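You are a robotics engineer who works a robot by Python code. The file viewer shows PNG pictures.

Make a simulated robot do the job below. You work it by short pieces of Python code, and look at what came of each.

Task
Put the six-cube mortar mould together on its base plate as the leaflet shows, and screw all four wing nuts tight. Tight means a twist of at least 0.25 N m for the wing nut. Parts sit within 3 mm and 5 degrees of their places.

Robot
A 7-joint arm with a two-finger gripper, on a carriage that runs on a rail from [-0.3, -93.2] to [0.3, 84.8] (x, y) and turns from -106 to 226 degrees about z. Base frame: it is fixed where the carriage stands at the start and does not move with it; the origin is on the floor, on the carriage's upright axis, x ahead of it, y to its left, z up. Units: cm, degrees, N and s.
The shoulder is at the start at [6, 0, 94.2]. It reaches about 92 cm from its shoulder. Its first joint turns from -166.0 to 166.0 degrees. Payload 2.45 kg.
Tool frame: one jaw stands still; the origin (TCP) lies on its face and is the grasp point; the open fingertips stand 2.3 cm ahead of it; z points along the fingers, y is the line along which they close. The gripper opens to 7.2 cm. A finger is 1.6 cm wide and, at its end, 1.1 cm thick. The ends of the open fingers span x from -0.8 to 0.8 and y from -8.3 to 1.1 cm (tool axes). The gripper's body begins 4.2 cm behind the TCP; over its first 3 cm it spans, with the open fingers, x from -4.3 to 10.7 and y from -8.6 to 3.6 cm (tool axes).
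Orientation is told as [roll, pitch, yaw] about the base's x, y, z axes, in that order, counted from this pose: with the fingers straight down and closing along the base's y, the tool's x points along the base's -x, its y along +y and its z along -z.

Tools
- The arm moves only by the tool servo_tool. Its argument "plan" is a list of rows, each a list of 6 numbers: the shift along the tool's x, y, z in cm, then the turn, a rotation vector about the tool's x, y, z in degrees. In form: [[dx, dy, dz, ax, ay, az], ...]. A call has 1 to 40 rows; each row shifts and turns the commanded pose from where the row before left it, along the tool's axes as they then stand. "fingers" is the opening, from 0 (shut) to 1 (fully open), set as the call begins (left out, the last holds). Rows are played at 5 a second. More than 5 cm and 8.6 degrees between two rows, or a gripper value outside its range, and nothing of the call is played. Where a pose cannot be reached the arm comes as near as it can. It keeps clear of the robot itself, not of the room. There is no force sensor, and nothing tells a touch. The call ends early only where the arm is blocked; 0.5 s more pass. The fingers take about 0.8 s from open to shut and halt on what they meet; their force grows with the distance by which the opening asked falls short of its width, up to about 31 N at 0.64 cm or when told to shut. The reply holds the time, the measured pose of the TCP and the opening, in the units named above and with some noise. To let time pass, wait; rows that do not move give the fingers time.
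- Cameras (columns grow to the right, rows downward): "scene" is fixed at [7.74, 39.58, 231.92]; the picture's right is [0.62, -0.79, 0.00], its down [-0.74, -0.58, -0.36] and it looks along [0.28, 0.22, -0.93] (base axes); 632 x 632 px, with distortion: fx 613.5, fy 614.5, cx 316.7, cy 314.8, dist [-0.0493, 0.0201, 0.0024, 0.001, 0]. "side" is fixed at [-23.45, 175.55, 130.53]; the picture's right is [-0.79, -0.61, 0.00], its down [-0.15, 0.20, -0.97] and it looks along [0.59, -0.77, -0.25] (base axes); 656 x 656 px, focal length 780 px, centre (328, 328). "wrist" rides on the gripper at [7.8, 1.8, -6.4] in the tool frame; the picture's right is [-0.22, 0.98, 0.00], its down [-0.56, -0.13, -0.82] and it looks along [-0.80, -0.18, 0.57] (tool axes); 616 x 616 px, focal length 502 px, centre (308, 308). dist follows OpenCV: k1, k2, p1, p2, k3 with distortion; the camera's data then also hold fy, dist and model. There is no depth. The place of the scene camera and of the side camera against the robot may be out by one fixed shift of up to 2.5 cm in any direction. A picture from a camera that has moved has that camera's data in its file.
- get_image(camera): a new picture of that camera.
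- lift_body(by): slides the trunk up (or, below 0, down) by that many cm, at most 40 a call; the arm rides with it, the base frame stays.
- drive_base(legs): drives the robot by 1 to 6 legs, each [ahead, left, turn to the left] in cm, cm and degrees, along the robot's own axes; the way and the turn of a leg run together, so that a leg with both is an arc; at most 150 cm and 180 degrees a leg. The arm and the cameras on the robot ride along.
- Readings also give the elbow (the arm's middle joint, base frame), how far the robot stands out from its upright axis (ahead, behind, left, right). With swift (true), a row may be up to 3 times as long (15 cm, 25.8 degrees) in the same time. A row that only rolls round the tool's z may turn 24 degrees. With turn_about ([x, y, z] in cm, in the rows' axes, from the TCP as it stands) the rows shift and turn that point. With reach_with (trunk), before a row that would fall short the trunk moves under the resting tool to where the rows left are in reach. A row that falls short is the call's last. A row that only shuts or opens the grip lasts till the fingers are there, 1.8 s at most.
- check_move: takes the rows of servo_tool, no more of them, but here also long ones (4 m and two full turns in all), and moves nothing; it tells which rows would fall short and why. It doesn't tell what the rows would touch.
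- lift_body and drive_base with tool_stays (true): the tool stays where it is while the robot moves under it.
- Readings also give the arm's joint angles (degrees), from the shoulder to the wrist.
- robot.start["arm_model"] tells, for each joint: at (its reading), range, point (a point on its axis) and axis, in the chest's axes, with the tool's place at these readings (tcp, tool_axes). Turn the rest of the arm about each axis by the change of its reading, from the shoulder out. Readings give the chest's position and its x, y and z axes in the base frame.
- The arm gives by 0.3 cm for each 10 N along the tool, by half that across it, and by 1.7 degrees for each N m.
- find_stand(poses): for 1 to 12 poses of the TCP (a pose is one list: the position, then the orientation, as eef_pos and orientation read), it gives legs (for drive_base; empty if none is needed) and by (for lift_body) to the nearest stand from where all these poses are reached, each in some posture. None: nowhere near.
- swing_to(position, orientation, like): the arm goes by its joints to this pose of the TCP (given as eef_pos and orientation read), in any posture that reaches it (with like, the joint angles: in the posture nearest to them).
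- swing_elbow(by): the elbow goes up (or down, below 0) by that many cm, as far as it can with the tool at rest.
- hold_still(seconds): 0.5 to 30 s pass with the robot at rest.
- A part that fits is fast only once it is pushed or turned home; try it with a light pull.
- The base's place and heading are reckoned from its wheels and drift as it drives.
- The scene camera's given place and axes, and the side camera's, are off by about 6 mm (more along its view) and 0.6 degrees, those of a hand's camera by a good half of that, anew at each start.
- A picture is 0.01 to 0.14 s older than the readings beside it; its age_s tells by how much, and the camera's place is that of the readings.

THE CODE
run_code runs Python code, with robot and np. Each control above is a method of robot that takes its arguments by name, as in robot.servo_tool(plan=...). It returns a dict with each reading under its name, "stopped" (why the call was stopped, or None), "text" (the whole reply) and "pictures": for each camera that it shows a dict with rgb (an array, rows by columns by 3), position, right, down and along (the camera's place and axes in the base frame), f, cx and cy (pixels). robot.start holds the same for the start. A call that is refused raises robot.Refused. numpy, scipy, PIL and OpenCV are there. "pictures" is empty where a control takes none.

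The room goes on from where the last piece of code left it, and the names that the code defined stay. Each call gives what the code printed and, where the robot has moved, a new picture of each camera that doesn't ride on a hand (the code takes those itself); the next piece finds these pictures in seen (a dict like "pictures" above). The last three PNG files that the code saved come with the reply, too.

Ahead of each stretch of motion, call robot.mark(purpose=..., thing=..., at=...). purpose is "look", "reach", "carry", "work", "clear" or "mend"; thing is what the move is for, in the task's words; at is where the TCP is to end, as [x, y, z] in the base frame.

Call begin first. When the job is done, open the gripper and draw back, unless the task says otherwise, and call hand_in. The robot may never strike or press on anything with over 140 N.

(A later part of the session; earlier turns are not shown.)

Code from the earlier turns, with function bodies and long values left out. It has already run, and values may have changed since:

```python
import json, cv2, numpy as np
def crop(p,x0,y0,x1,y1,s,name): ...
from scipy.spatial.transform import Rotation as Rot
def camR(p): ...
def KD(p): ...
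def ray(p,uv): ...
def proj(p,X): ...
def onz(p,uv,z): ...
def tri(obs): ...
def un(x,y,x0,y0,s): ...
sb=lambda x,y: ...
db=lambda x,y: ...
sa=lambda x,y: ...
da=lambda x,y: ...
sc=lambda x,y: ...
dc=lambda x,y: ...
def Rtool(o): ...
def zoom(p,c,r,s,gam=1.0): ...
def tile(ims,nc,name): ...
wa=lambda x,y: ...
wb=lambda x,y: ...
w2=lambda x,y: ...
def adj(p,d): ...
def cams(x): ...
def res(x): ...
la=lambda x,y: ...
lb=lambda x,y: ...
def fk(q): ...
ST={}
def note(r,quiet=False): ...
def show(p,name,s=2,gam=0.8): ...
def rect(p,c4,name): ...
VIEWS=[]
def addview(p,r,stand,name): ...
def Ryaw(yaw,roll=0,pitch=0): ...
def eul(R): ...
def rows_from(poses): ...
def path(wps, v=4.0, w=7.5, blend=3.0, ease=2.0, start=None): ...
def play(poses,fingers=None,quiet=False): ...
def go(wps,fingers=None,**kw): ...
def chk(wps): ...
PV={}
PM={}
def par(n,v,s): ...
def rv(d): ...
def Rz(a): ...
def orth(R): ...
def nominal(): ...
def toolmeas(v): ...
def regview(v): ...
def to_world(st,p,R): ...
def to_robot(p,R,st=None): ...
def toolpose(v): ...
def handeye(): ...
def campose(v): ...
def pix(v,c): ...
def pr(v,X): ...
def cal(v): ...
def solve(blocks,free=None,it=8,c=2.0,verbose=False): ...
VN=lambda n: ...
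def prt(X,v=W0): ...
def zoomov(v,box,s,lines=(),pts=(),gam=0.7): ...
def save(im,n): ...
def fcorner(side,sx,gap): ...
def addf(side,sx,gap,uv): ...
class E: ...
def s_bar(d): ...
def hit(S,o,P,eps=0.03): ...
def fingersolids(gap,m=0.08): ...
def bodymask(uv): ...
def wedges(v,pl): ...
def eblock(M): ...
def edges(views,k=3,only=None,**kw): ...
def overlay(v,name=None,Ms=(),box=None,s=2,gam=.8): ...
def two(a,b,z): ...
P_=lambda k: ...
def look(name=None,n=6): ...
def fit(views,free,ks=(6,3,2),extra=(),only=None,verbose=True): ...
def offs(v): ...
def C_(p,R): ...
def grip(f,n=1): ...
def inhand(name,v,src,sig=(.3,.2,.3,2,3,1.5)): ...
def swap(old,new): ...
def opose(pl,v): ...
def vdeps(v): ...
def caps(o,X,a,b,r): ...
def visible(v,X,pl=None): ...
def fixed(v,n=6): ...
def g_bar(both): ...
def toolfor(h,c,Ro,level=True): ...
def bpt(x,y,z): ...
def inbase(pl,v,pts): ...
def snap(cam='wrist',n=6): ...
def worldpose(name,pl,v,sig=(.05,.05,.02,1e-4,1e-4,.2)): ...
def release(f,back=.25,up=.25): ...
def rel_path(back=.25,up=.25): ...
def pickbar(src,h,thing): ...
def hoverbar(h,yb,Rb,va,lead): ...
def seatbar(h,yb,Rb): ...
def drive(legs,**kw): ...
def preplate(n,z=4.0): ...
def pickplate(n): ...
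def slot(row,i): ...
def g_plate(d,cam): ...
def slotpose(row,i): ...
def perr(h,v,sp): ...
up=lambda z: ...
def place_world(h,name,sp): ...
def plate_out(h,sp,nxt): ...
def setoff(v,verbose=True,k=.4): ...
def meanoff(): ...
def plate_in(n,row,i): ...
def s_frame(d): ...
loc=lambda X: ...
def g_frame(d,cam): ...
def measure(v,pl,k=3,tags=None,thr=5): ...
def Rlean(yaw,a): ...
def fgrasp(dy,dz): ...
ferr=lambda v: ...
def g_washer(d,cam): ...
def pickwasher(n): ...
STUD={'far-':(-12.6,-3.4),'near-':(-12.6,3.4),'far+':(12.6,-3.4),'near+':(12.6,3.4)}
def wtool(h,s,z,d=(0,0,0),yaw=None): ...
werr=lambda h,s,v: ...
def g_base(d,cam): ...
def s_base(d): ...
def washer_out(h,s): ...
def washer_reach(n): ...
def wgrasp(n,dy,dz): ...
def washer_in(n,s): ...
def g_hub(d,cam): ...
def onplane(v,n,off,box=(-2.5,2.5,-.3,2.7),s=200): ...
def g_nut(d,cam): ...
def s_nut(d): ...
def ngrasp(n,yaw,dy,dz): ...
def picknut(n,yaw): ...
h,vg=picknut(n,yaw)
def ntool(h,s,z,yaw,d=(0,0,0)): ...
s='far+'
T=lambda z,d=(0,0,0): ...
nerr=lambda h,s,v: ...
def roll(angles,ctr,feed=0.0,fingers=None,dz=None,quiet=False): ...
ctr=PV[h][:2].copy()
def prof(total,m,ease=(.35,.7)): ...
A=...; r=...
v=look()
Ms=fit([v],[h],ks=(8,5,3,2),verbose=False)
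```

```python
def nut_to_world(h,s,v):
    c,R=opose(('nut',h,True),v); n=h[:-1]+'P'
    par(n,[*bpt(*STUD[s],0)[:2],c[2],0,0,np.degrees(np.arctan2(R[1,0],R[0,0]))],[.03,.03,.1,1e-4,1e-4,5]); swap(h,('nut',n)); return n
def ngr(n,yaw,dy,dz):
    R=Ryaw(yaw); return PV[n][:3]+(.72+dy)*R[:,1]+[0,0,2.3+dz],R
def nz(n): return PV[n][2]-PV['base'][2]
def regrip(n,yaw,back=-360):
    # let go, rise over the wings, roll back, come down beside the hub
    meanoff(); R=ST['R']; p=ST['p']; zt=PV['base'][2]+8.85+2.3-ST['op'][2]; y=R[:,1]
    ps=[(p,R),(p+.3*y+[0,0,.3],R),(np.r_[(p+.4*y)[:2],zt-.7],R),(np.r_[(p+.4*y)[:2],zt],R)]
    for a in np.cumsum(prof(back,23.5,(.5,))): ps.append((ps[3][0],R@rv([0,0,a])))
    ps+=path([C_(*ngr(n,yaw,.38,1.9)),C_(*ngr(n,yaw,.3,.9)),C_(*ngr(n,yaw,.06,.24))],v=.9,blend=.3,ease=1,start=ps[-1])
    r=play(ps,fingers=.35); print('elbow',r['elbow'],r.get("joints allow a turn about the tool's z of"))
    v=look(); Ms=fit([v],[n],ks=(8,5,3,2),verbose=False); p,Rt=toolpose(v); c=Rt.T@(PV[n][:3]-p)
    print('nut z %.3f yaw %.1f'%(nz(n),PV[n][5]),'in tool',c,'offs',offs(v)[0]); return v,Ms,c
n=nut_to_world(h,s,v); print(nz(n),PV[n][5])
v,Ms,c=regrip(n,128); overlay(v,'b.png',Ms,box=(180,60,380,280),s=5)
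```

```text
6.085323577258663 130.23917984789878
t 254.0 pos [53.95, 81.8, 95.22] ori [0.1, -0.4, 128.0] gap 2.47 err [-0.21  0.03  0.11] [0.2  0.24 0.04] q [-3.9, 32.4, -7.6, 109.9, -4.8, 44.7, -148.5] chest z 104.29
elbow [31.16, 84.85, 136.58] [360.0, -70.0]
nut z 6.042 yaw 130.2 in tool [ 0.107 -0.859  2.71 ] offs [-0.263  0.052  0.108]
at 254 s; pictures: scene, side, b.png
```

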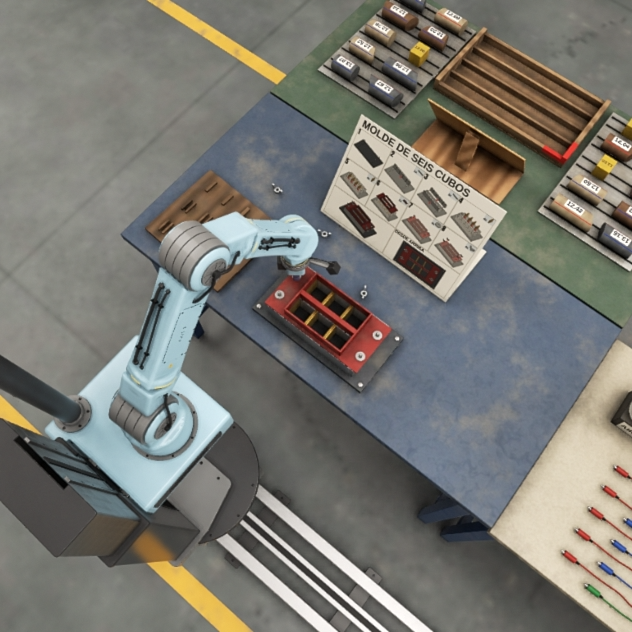

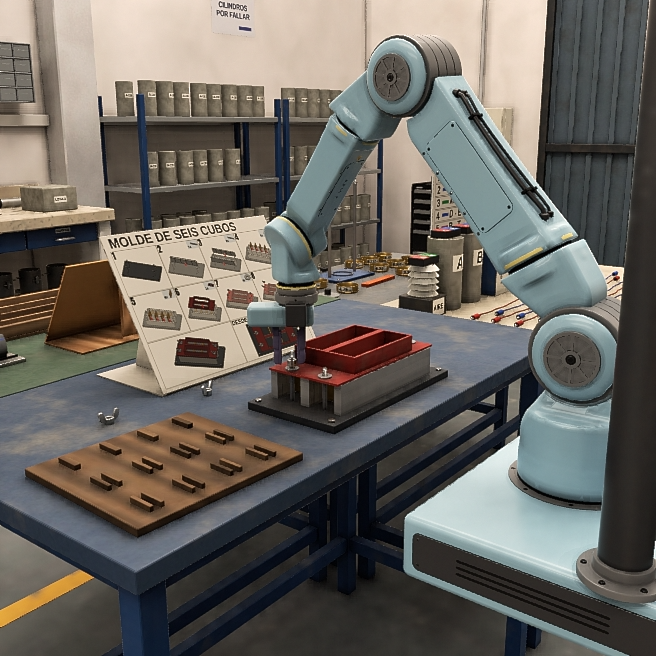

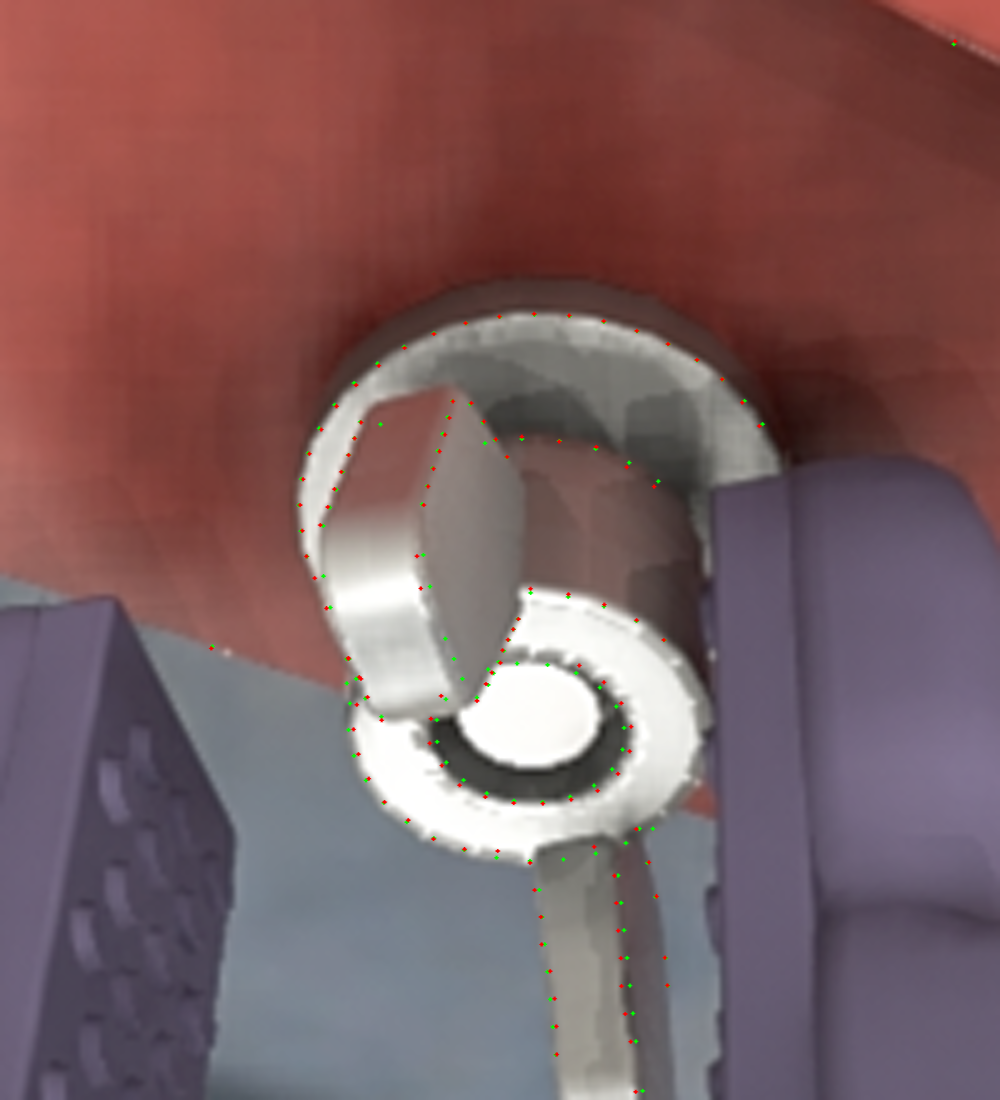

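```python
import inspect
robot.mark(purpose='work',thing='wing nut',at=[float(x) for x in ST['p']])
R=ST['R']; p=ST['p']+R@np.array([.08,-.10,.14])
play([(p,R),(p,R)],fingers=0)
v0=look(); Ms=fit([v0],[n],ks=(5,3,2),verbose=False); pp,Rt=toolpose(v0); c=Rt.T@(PV[n][:3]-pp); print('nut z %.3f yaw %.1f'%(nz(n),PV[n][5]),c)
r=roll(prof(360,15),(c[0],-.73),feed=.125)
PV[n][2]-=.125; PM[n][2]=PV[n][2]
v1=look(); Ms=fit([v1],[n],ks=(8,5,3,2),verbose=False); pp,Rt=toolpose(v1); c=Rt.T@(PV[n][:3]-pp); print('nut z %.3f yaw %.1f'%(nz(n),PV[n][5]),c)
overlay(v1,'a.png',Ms)
```

```text
t 254.4 pos [54.12, 81.85, 95.26] ori [0.2, 0.0, 128.2] gap 1.52 err [-0.17  0.08  0.29] [-0.17  0.08  0.24] q [-4.3, 32.5, -7.8, 109.8, -5.0, 44.4, -148.0] chest z 104.3
nut z 6.045 yaw 130.3 [ 0.093 -0.763  2.699]
t 260.1 pos [54.08, 81.79, 95.01] ori [0.1, -0.3, 128.1] gap 1.45 err [-0.21  0.02  0.17] [0.12 0.18 0.14] q [-46.0, 80.9, -95.8, 109.8, 42.2, 113.2, 129.4] elbow [37.19, 109.78, 111.32] [80.0, -360.0]
nut z 5.897 yaw 131.9 [ 0.071 -0.732  2.721]
at 260 s; pictures: scene, side, a.png
```

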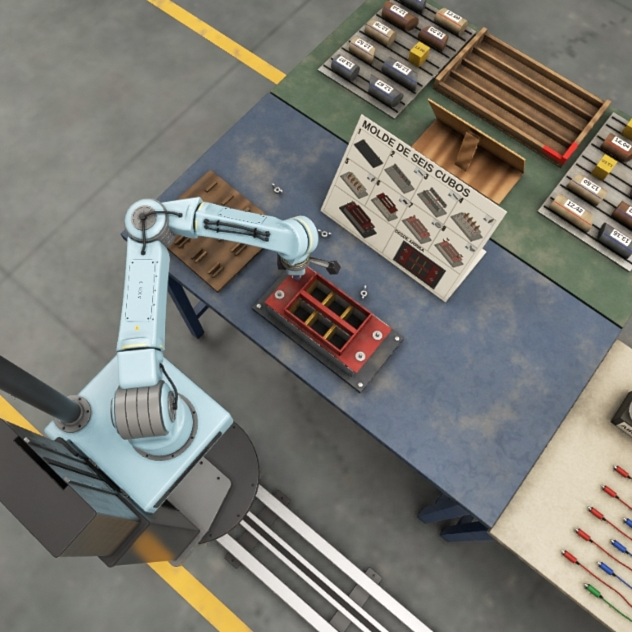

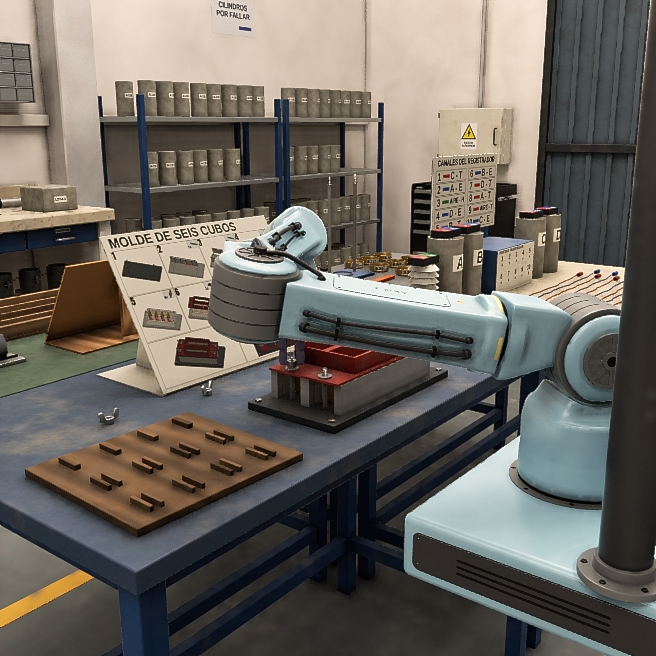

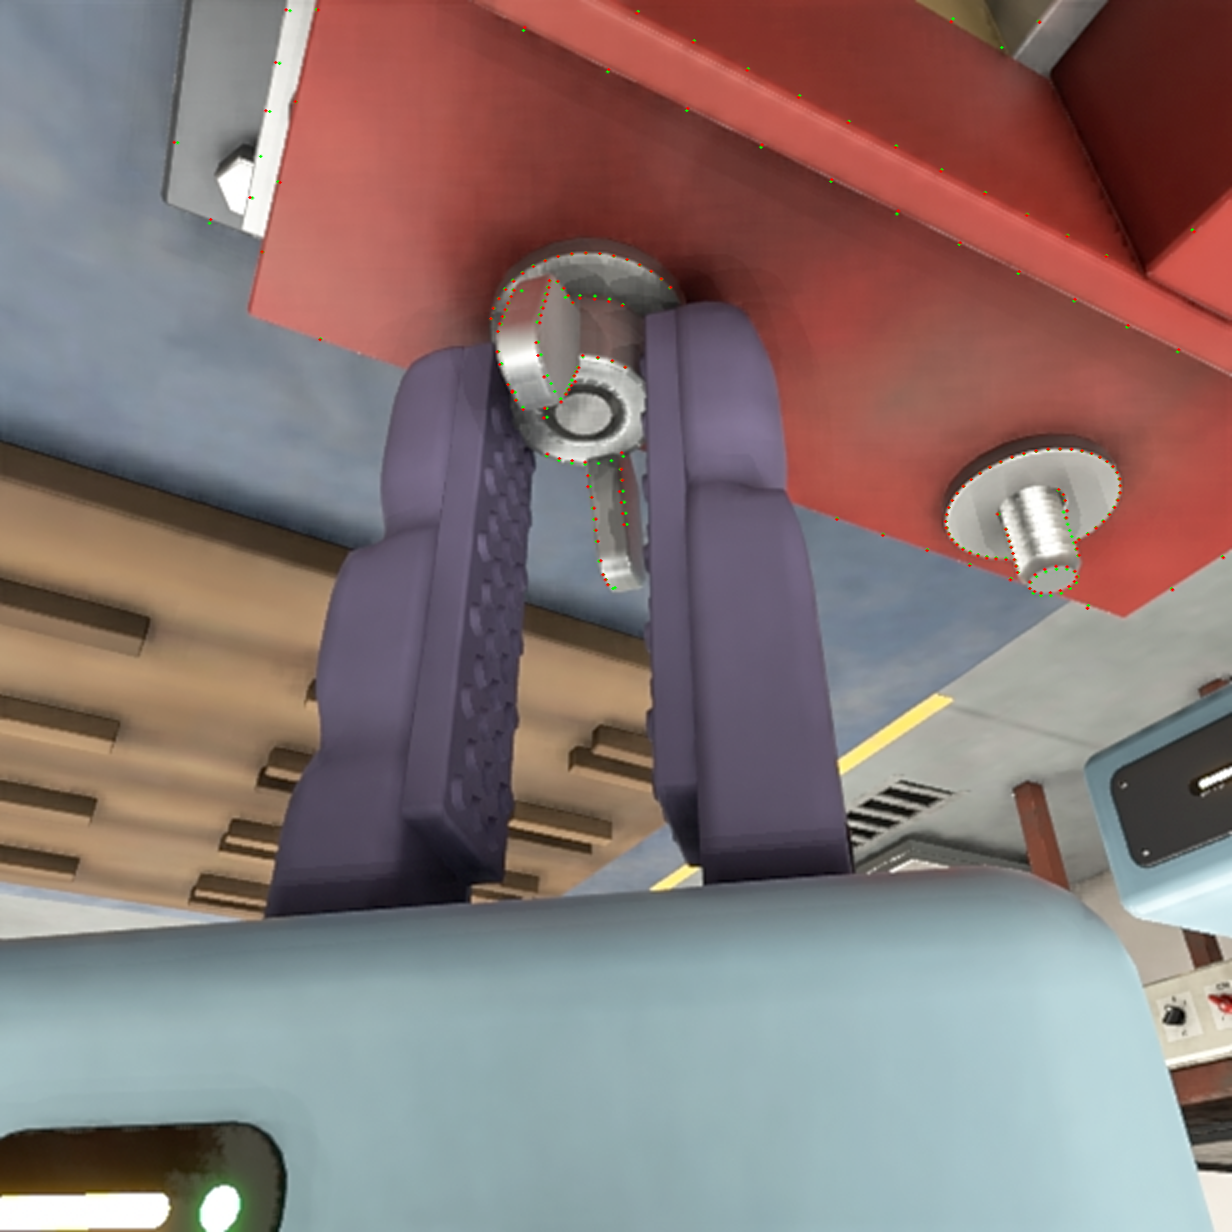

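```python
v,Ms,c=regrip(n,128)
R=ST['R']; p=ST['p']+R@np.array([c[0]*.7,(c[1]+.76)*.7,np.clip(c[2]-2.6,-.15,.15)])
print(c)
assert abs(c[0])<.3 and -1.15<c[1]<-.7 and 2.35<c[2]<2.9
play([(p,R),(p,R)],fingers=0)
r=roll(prof(360,15),(c[0]*.5,-.73),feed=.135)
PV[n][2]-=.135; PM[n][2]=PV[n][2]
v1=look(); Ms=fit([v1],[n],ks=(8,5,3,2),verbose=False); pp,Rt=toolpose(v1); c=Rt.T@(PV[n][:3]-pp); print('nut z %.3f yaw %.1f'%(nz(n),PV[n][5]),c)
overlay(v1,'a.png',Ms,box=(200,90,400,310),s=5)
```

```text
t 265.8 pos [54.08, 81.88, 94.88] ori [0.2, 0.0, 127.8] gap 2.49 err [-0.1   0.11 -0.04] [-0.17  0.08 -0.16] q [-2.5, 32.5, -5.4, 110.0, -6.9, 44.0, -145.8] chest z 104.34
elbow [31.4, 84.4, 136.6] [360.0, -70.0]
nut z 5.892 yaw 131.2 in tool [ 0.044 -0.798  2.602] offs [-0.207  0.077  0.04 ]
[ 0.044 -0.798  2.602]
t 266.7 pos [54.12, 81.92, 94.87] ori [0.2, 0.0, 127.8] gap 1.49 err [-0.1   0.16 -0.05] [-0.17  0.08 -0.16] q [-2.5, 32.5, -5.4, 109.9, -6.9, 44.0, -145.8] chest z 104.34
t 272.3 pos [54.08, 81.84, 94.79] ori [0.2, -0.1, 127.6] gap 1.49 err [-0.14  0.08  0.01] [-0.09  0.14 -0.36] q [-46.2, 80.1, -94.8, 109.8, 42.8, 111.2, 131.2] elbow [37.37, 109.94, 111.67] [80.0, -360.0]
nut z 5.770 yaw 133.6 [ 0.053 -0.73   2.608]
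at 272 s; pictures: scene, side, a.png
```

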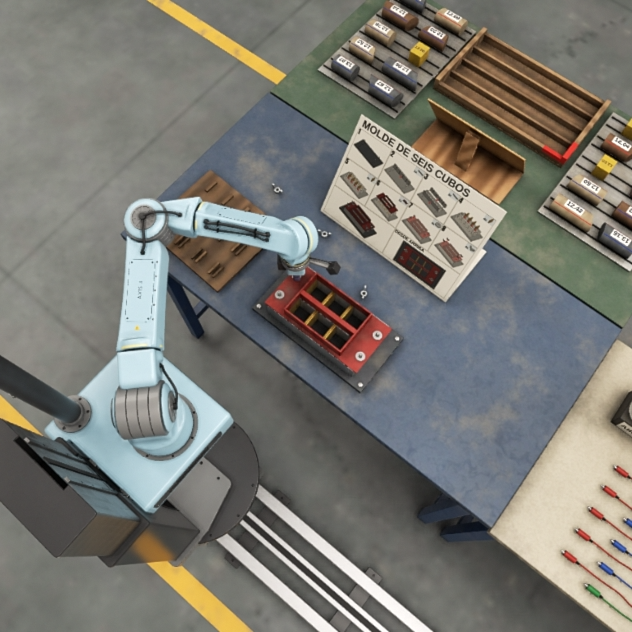

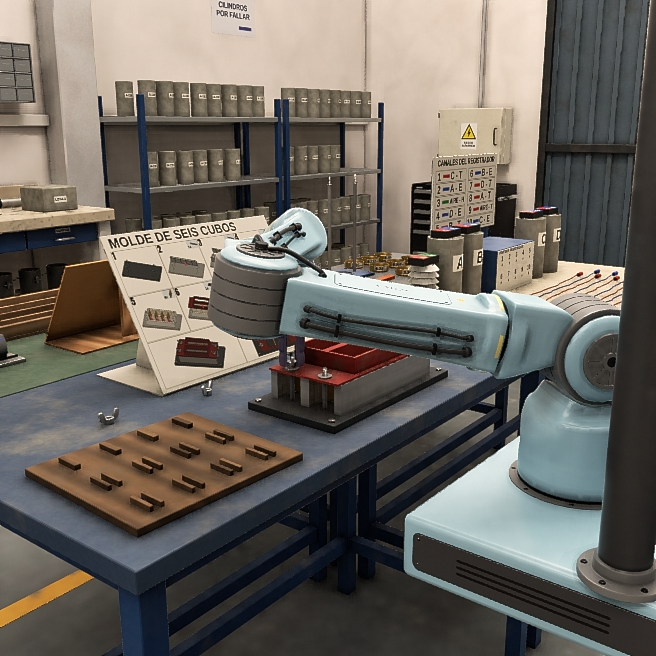

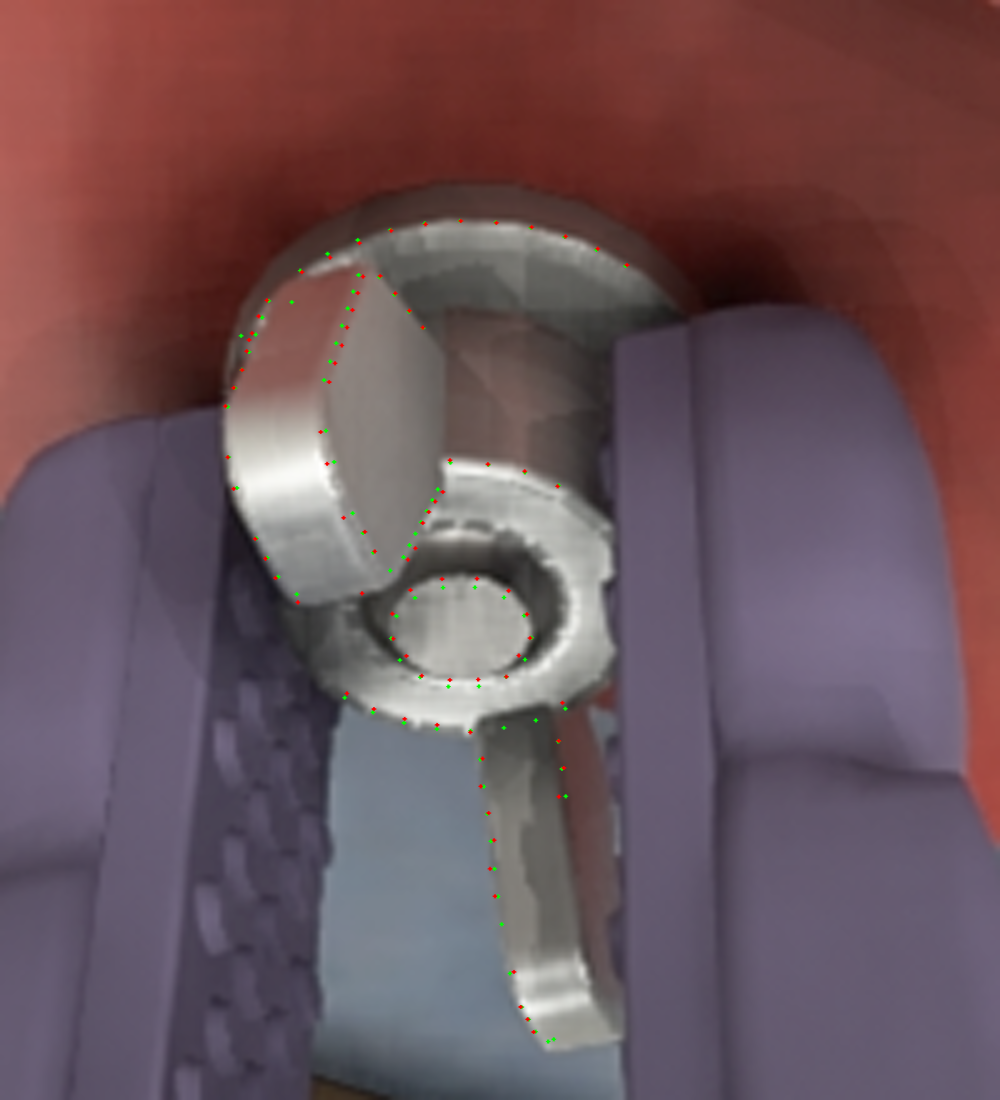

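```python
v,Ms,c=regrip(n,140,back=-372)
R=ST['R']; p=ST['p']+R@np.array([c[0]*.7,(c[1]+.76)*.7,np.clip(c[2]-2.6,-.15,.15)])
assert abs(c[0])<.3 and -1.15<c[1]<-.7 and 2.35<c[2]<2.9
play([(p,R),(p,R)],fingers=0)
def tyaw(R): 
    return np.degrees(np.arctan2(-R[0,1],R[1,1]))
wrap=lambda a:(a+180)%360-180
def nutlook(n,da=0):
    # predicted turn da (clockwise), then measure the nut against the hand
    PV[n][5]-=da; PM[n][5]=PV[n][5]; PV[n][2]-=.125*da/360; PM[n][2]=PV[n][2]
    v=look(); Ms=fit([v],[n],ks=(12,8,5,3,2),verbose=False); pp,Rt=toolpose(v); c=Rt.T@(PV[n][:3]-pp)
    rel=wrap(PV[n][5]-tyaw(Rt)); r=ST['r']; lag=np.degrees(Rot.from_matrix(Rtool(r['orientation'])@ST['R'].T).as_rotvec())[2]
    print('nut z %.3f yaw %.1f rel %.1f lag %.2f gap %.2f'%(nz(n),PV[n][5],rel,lag,r['finger_gap']),c); return v,Ms,rel,lag
v,Ms,rel0,lag=nutlook(n)
r=roll(prof(240,15),(c[0]*.5,-.73),feed=.125)
v,Ms,rel,lag=nutlook(n,240)
overlay(v,'a.png',Ms,box=(200,90,400,310),s=5)
```

```text
t 278.0 pos [54.12, 81.71, 94.75] ori [0.1, 0.1, 139.7] gap 2.47 err [-0.17  0.06 -0.04] [-0.19 -0.09 -0.26] q [0.4, 32.8, -1.7, 109.9, -9.9, 43.4, -154.8] chest z 104.28
elbow [31.49, 83.15, 136.54] [360.0, -60.0]
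nut z 5.794 yaw 133.5 in tool [ 0.071 -0.788  2.514] offs [-0.237  0.093 -0.022]
t 278.5 pos [54.13, 81.74, 94.74] ori [0.2, -0.1, 139.9] gap 1.52 err [-0.21  0.11 -0.14] [-0.14  0.13 -0.06] q [0.4, 32.8, -1.7, 109.8, -10.1, 43.6, -154.9] chest z 104.28
nut z 5.785 yaw 133.4 rel -6.5 lag -0.06 gap 1.52 [ 0.109 -0.764  2.506]
t 282.5 pos [55.3, 82.02, 94.71] ori [0.1, 0.1, -100.6] gap 1.48 err [-0.25  0.02 -0.08] [ 0.03 -0.2  -0.56] q [-41.4, 55.5, -68.1, 107.3, 39.1, 73.6, 27.6] elbow [34.76, 103.53, 126.27] [210.0, -290.0]
nut z 5.723 yaw -107.2 rel -6.8 lag -0.56 gap 1.48 [ 0.119 -0.719  2.473]
at 282 s; pictures: scene, side, a.png
```

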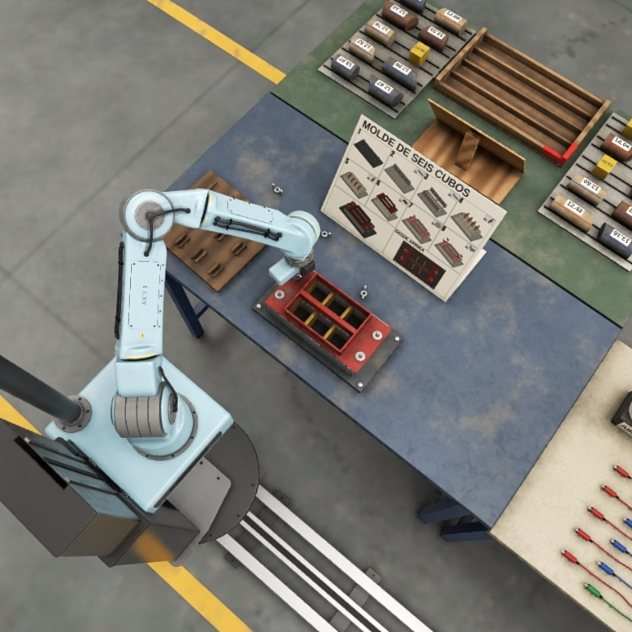

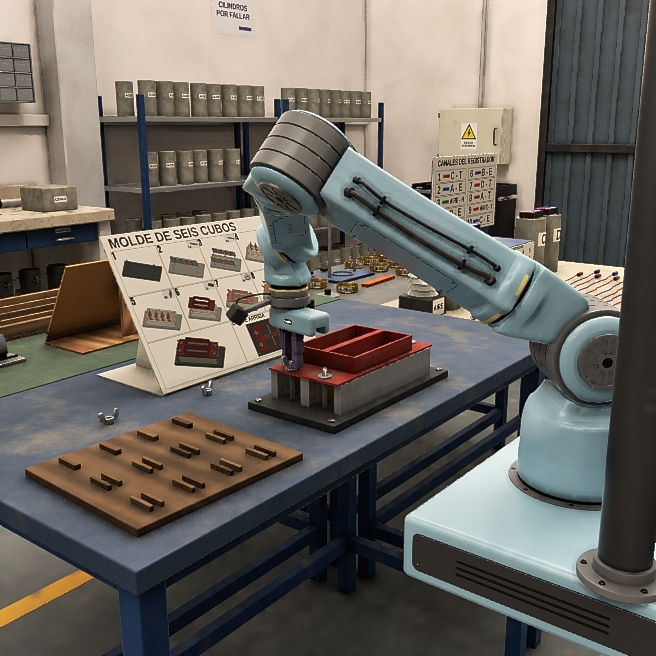

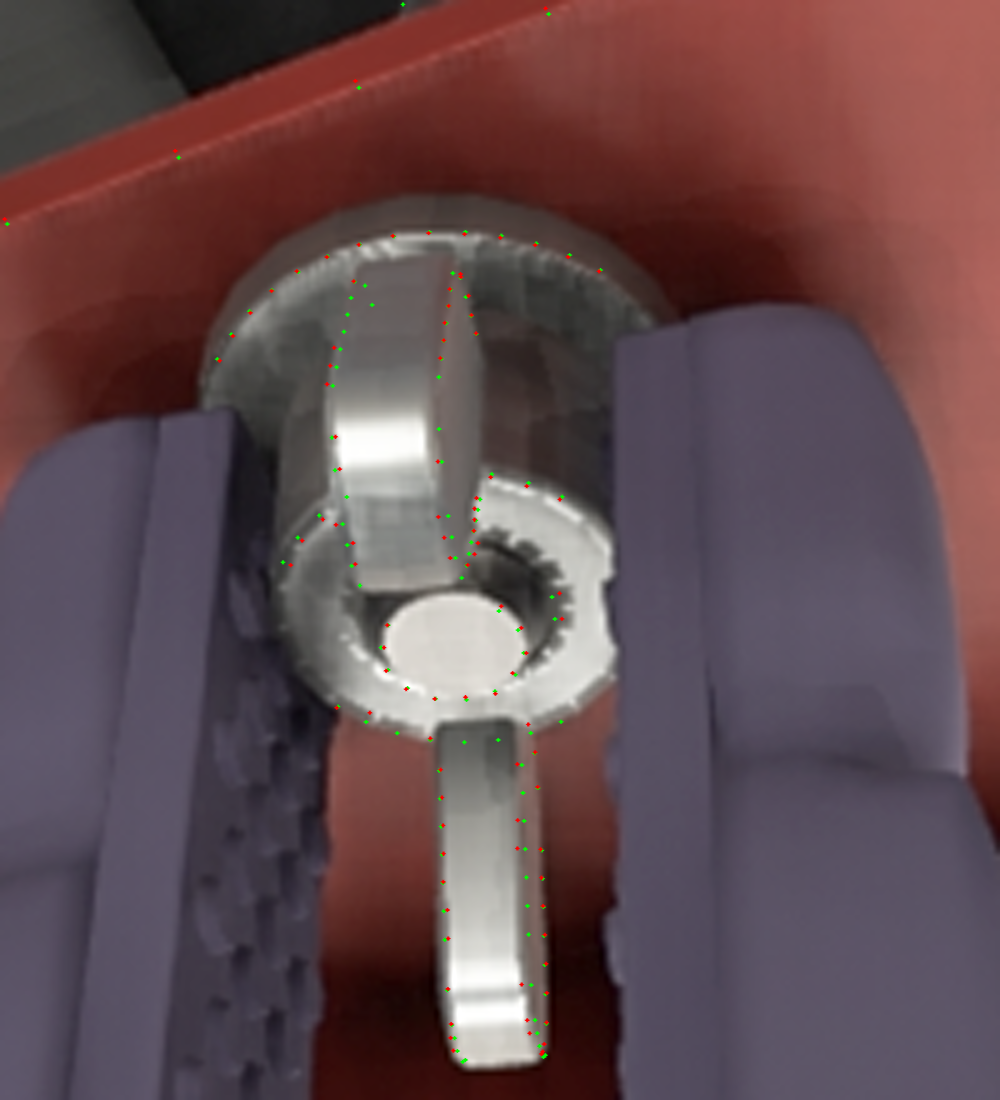

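```python
def nutlook(n,da=0,tries=(0,10,20,30,40)):
    x0=PV[n].copy(); x0[5]-=da; x0[2]-=.125*da/360
    v=look(); best=None; vn='v'+v['name']; v0=PV[vn].copy()
    for t in tries:
        if t>da+5: continue
        PV[n][:]=x0; PV[n][5]+=t; PM[n][2]=PV[n][2]; PM[n][5]=PV[n][5]; PV[vn][:]=v0
        Ms=fit([v],[n],ks=(8,5,3,2),verbose=False)
        M=[M for M in Ms if M['pl'][1]==n][0]; e=np.abs(eblock(M)[1]()); sc=np.sum(np.exp(-e**2/2))
        if best is None or sc>best[0]+1.5: best=(sc,PV[n].copy(),PV[vn].copy(),Ms,t)
    sc,PV[n][:],PV[vn][:],Ms,t=best; PM[n][5]=PV[n][5]; PM[n][2]=PV[n][2]
    pp,Rt=toolpose(v); c=Rt.T@(PV[n][:3]-pp)
    rel=wrap(PV[n][5]-tyaw(Rt)); r=ST['r']; lag=np.degrees(Rot.from_matrix(Rtool(r['orientation'])@ST['R'].T).as_rotvec())[2]
    print('  nut z %.3f yaw %.1f rel %.1f lag %.2f gap %.2f score %.0f'%(nz(n),PV[n][5],rel,lag,r['finger_gap'],sc),c); return v,Ms,rel,lag
ctr=(.08,-.73); tot=240
for i in range(4):
    r=roll([10,15,15][:3],ctr,feed=.125); tot+=40
    v,Ms,rel,lag=nutlook(n,40)
    if rel-rel0>4 or lag>.7: break
print(tot); overlay(v,'a.png',Ms,box=(200,90,400,310),s=5)
```

```text
t 283.4 pos [55.11, 81.69, 94.64] ori [0.1, 0.0, -140.4] gap 1.48 err [-0.14  0.09 -0.14] [-0.13 -0.14 -0.36] q [-43.9, 62.6, -77.0, 107.9, 42.3, 83.8, 58.6] elbow [35.63, 105.96, 122.06] [170.0, -330.0]
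  nut z 5.717 yaw -147.2 rel -6.8 lag -0.36 gap 1.48 score 61 [ 0.148 -0.714  2.461]
t 284.3 pos [54.59, 81.51, 94.59] ori [-0.1, -0.2, 179.7] gap 1.48 err [-0.17  0.03 -0.18] [ 0.05  0.12 -0.26] q [-45.4, 70.0, -84.9, 108.8, 43.8, 94.8, 89.9] elbow [36.62, 108.24, 117.77] [130.0, -360.0]
  nut z 5.694 yaw -186.8 rel -6.7 lag -0.26 gap 1.48 score 59 [ 0.088 -0.731  2.502]
t 285.3 pos [54.1, 81.66, 94.64] ori [0.0, 0.0, 140.0] gap 1.48 err [-0.21 -0.04 -0.11] [-0.05 -0.08  0.04] q [-46.2, 77.4, -92.5, 109.8, 43.3, 106.9, 121.4] elbow [36.77, 109.2, 113.19] [90.0, -360.0]
  nut z 5.651 yaw -226.7 rel -6.7 lag 0.04 gap 1.48 score 53 [ 0.105 -0.726  2.514]
t 286.4 pos [53.81, 82.28, 94.52] ori [-0.1, -0.1, 99.9] gap 1.4 err [-0.3   0.12 -0.22] [ 0.07 -0.16 -0.06] q [-46.3, 84.4, -99.1, 110.3, 41.4, 119.0, 154.1] elbow [37.47, 110.04, 108.33] [50.0, -360.0]
  nut z 5.659 yaw -241.6 rel 18.5 lag -0.06 gap 1.40 score 37 [ 0.135 -0.694  2.507]
400
at 286 s; pictures: scene, side, a.png
```

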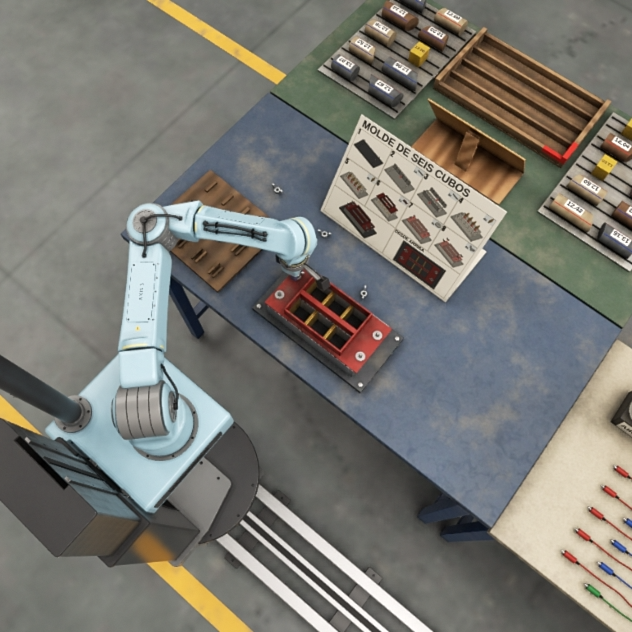

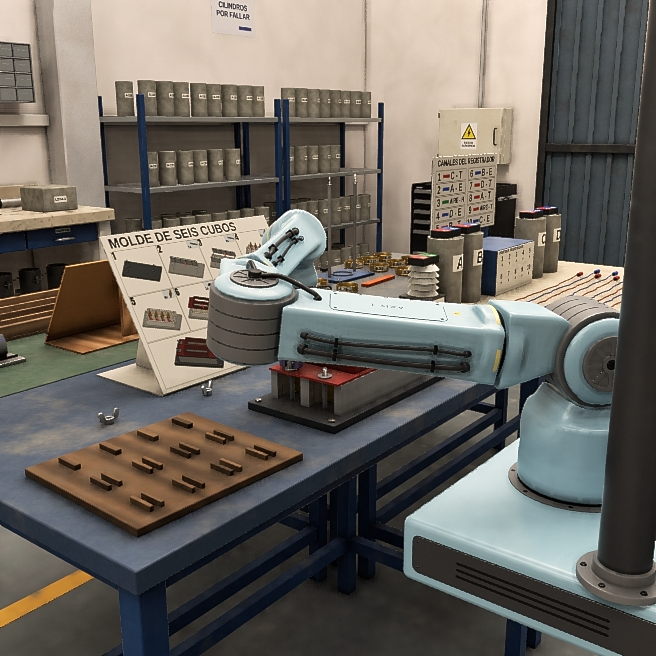

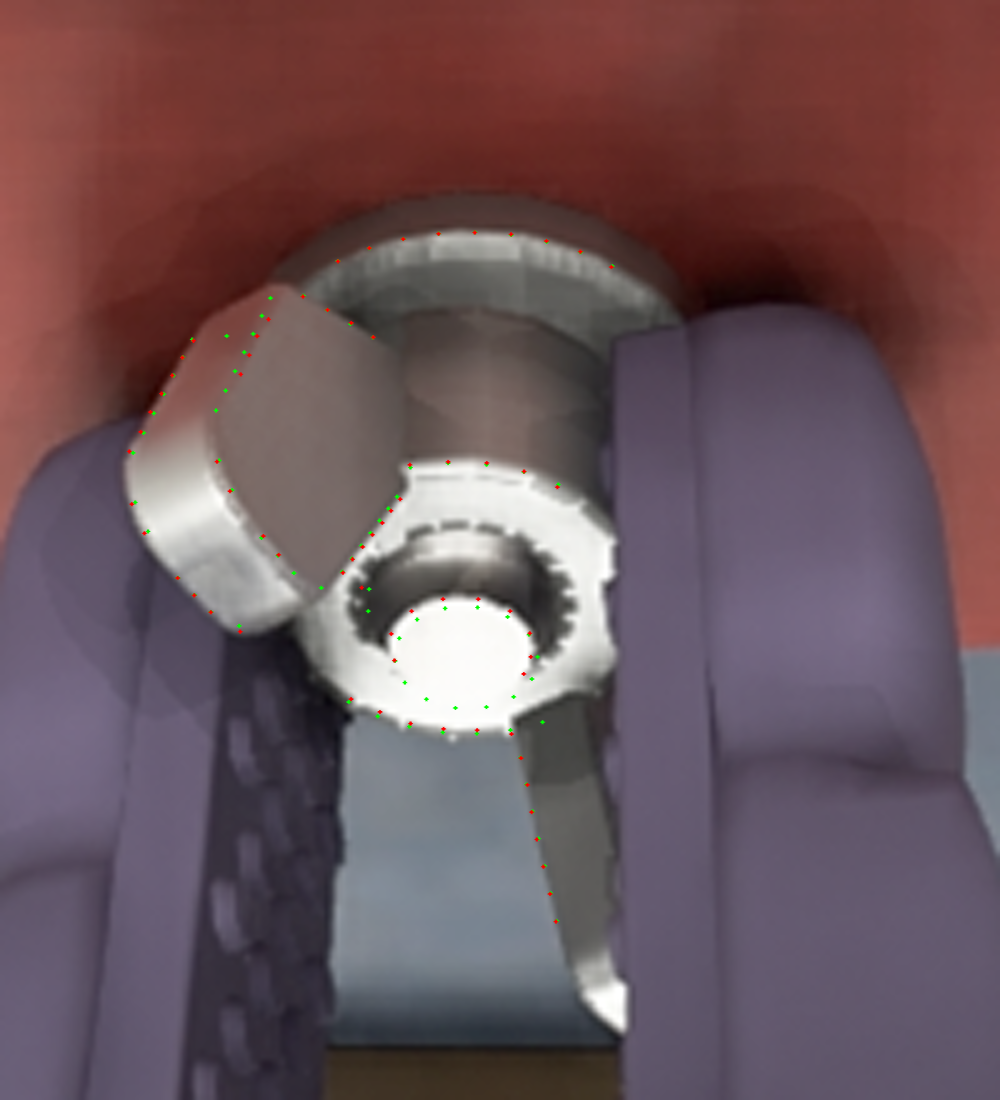

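```python
g=robot.get_image(camera='wrist'); print([k for k in g]); print(g['text'][:600])
```

```text
['stopped', 'text', 'taken', 'pictures']
taken
at 286 s; pictures: none, as the robot has not moved
```

```python
def vlag(v): return np.degrees(Rot.from_matrix(offs(v)[1]).as_rotvec())
for k in list(VIEWS)[-7:]:
    vv=VIEWS[k] if isinstance(VIEWS,dict) else k
    print(vv['name'],vv['t'],vlag(vv))
r=roll([7,7],ctr,feed=0)
v,Ms,rel,lag=nutlook(n,14,tries=(7,14)); print(vlag(v))
for i in range(2):
    if vlag(v)[2]>.8 or lag>.7: break
    r=roll([3],ctr,feed=0)
    v,Ms,rel,lag=nutlook(n,3,tries=(3,)); print(vlag(v))
overlay(v,'a.png',Ms,box=(200,90,400,310),s=5)
```

```text
W110 278.0 [-0.1   -0.093 -0.405]
W111 278.5 [-0.088  0.06  -0.177]
W112 282.5 [-0.023 -0.163 -0.442]
W113 283.4 [-0.011 -0.048 -0.353]
W114 284.3 [ 0.092  0.065 -0.11 ]
W115 285.3 [ 0.077 -0.081 -0.001]
W116 286.4 [ 0.125 -0.215 -0.162]
t 287.2 pos [53.97, 82.36, 94.52] ori [-0.2, 0.0, 86.1] gap 1.4 err [-0.15  0.02 -0.22] [-0.06 -0.28  0.14] q [-45.7, 88.5, -103.2, 110.2, 38.9, 127.2, 162.3] elbow [37.87, 109.88, 105.69] [30.0, -360.0]
  nut z 5.674 yaw -246.7 rel 26.9 lag 0.14 gap 1.40 score 28 [ 0.212 -0.681  2.459]
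[-0.003 -0.274  0.363]
t 287.6 pos [53.98, 82.4, 94.52] ori [-0.1, 0.1, 83.4] gap 1.4 err [-0.15  0.02 -0.22] [-0.16 -0.17  0.44] q [-45.7, 89.1, -103.6, 110.3, 38.7, 128.2, 164.6] elbow [38.16, 109.89, 105.48] [30.0, -360.0]
  nut z 5.670 yaw -248.9 rel 27.4 lag 0.44 gap 1.40 score 27 [ 0.205 -0.678  2.467]
[ 0.029 -0.253  0.692]
t 288.2 pos [53.98, 82.41, 94.52] ori [0.0, -0.2, 80.4] gap 1.46 err [-0.16 -0.   -0.22] [ 0.15 -0.11  0.44] q [-45.2, 91.5, -104.5, 110.4, 38.4, 131.5, 165.4] elbow [38.02, 109.49, 104.67] [30.0, -360.0]
  nut z 5.677 yaw -250.1 rel 29.4 lag 0.44 gap 1.46 score 27 [ 0.187 -0.696  2.464]
[ 0.242 -0.056  0.507]
at 288 s; pictures: scene, side, a.png
```

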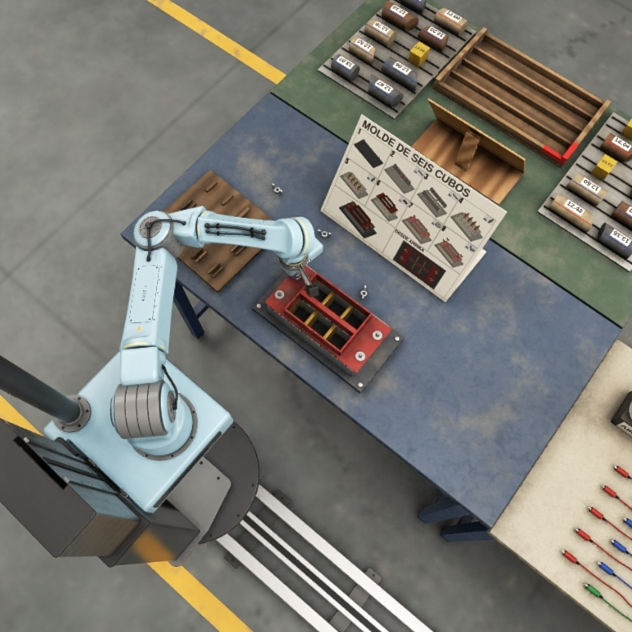

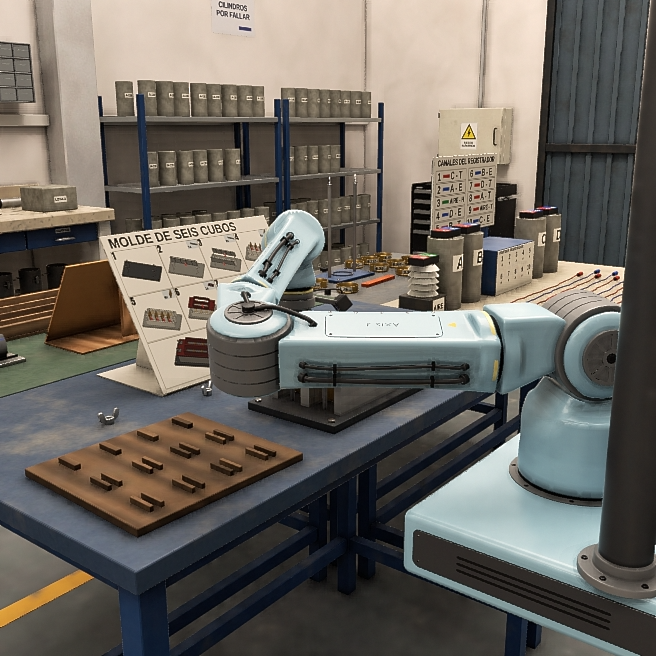

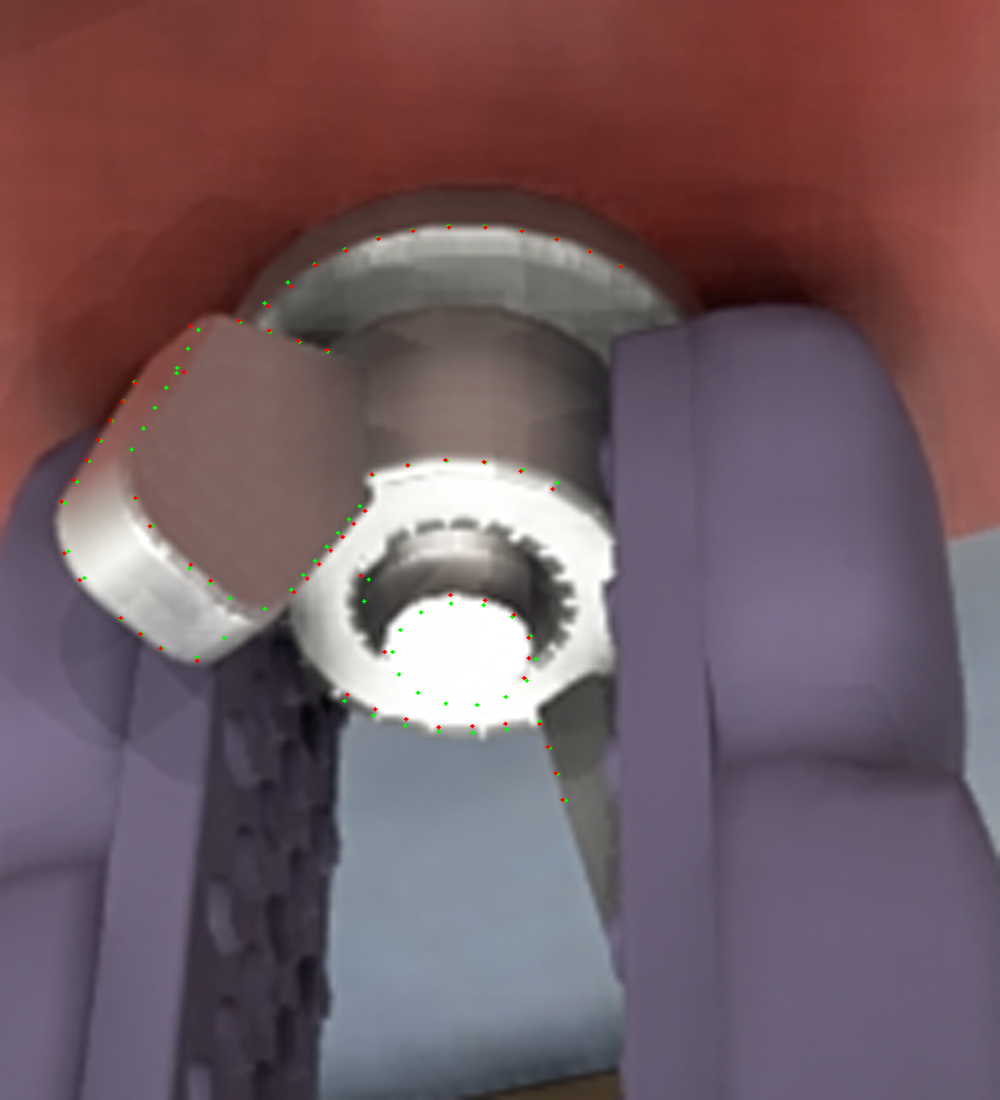

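```python
r=roll([4],ctr,feed=0)
v,Ms,rel,lag=nutlook(n,4,tries=(2,)); print(vlag(v))
overlay(v,'a.png',Ms)
```

```text
t 288.8 pos [53.92, 82.57, 94.65] ori [0.0, -0.1, 76.3] gap 1.46 err [-0.23  0.11 -0.09] [ 0.05 -0.1   0.34] q [-45.1, 92.1, -105.1, 110.4, 37.9, 132.8, 168.4] elbow [37.97, 109.39, 104.08] [20.0, -360.0]
  nut z 5.675 yaw -252.1 rel 31.3 lag 0.34 gap 1.46 score 28 [ 0.171 -0.705  2.465]
[ 0.194 -0.064  0.602]
at 289 s; pictures: scene, side, a.png
```

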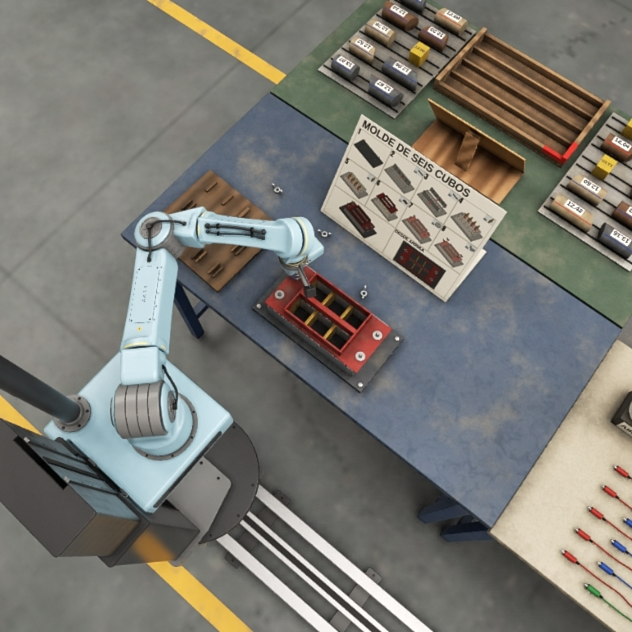

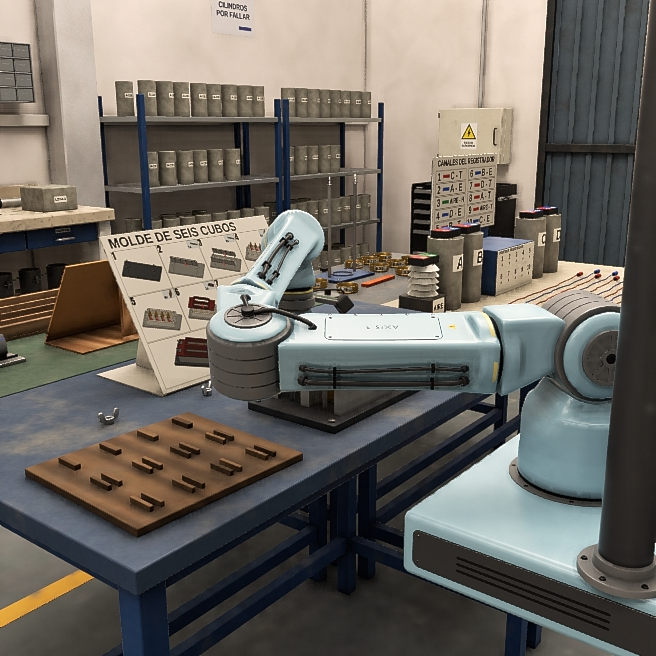

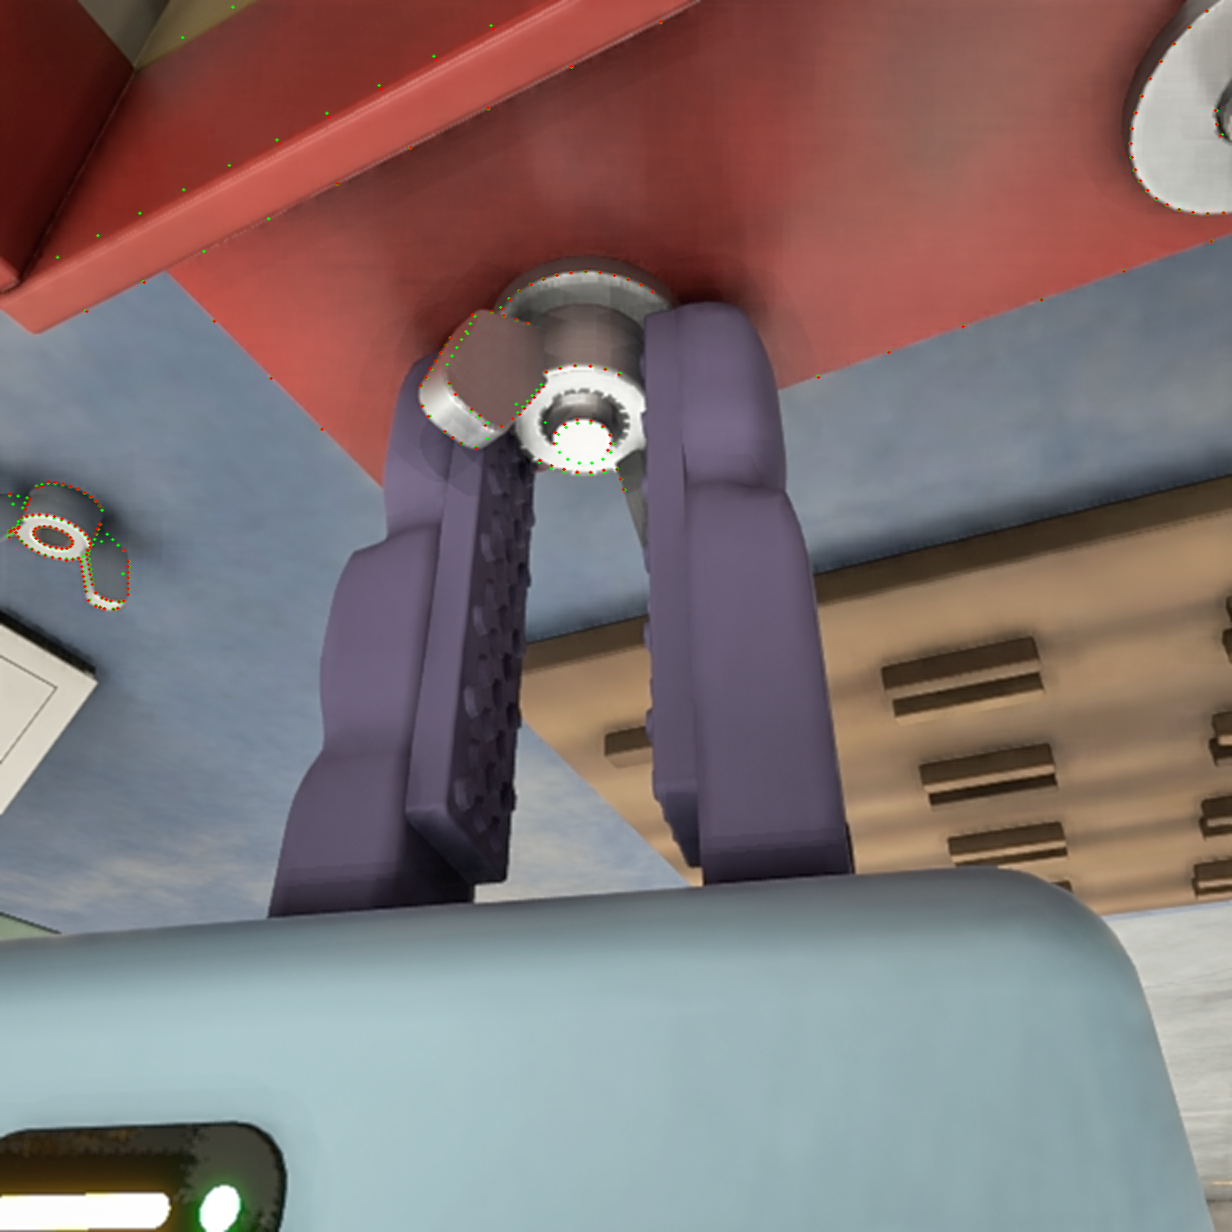

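```python
vb=v
robot.mark(purpose='clear',thing='wing nut',at=[float(x) for x in ST['p']+[0,0,3]])
r=grip(.35)
v,Ms,rel,lag=nutlook(n,0,tries=(0,)); print(vlag(v), 'spring back',vlag(vb)[2]-vlag(v)[2])
overlay(v,'a.png',Ms,box=(150,90,400,310),s=4)
```

```text
t 289.4 pos [53.89, 82.57, 94.65] ori [0.0, -0.1, 75.8] gap 2.55 err [-0.26  0.11 -0.09] [ 0.05 -0.1  -0.16] q [-45.1, 92.2, -105.2, 110.4, 37.7, 133.0, 168.9] chest z 104.71
  nut z 5.679 yaw -252.4 rel 31.7 lag -0.16 gap 2.55 score 27 [ 0.166 -0.739  2.445]
[ 0.153 -0.043 -0.128] spring back 0.730847403071507
at 289 s; pictures: scene, side, a.png
```

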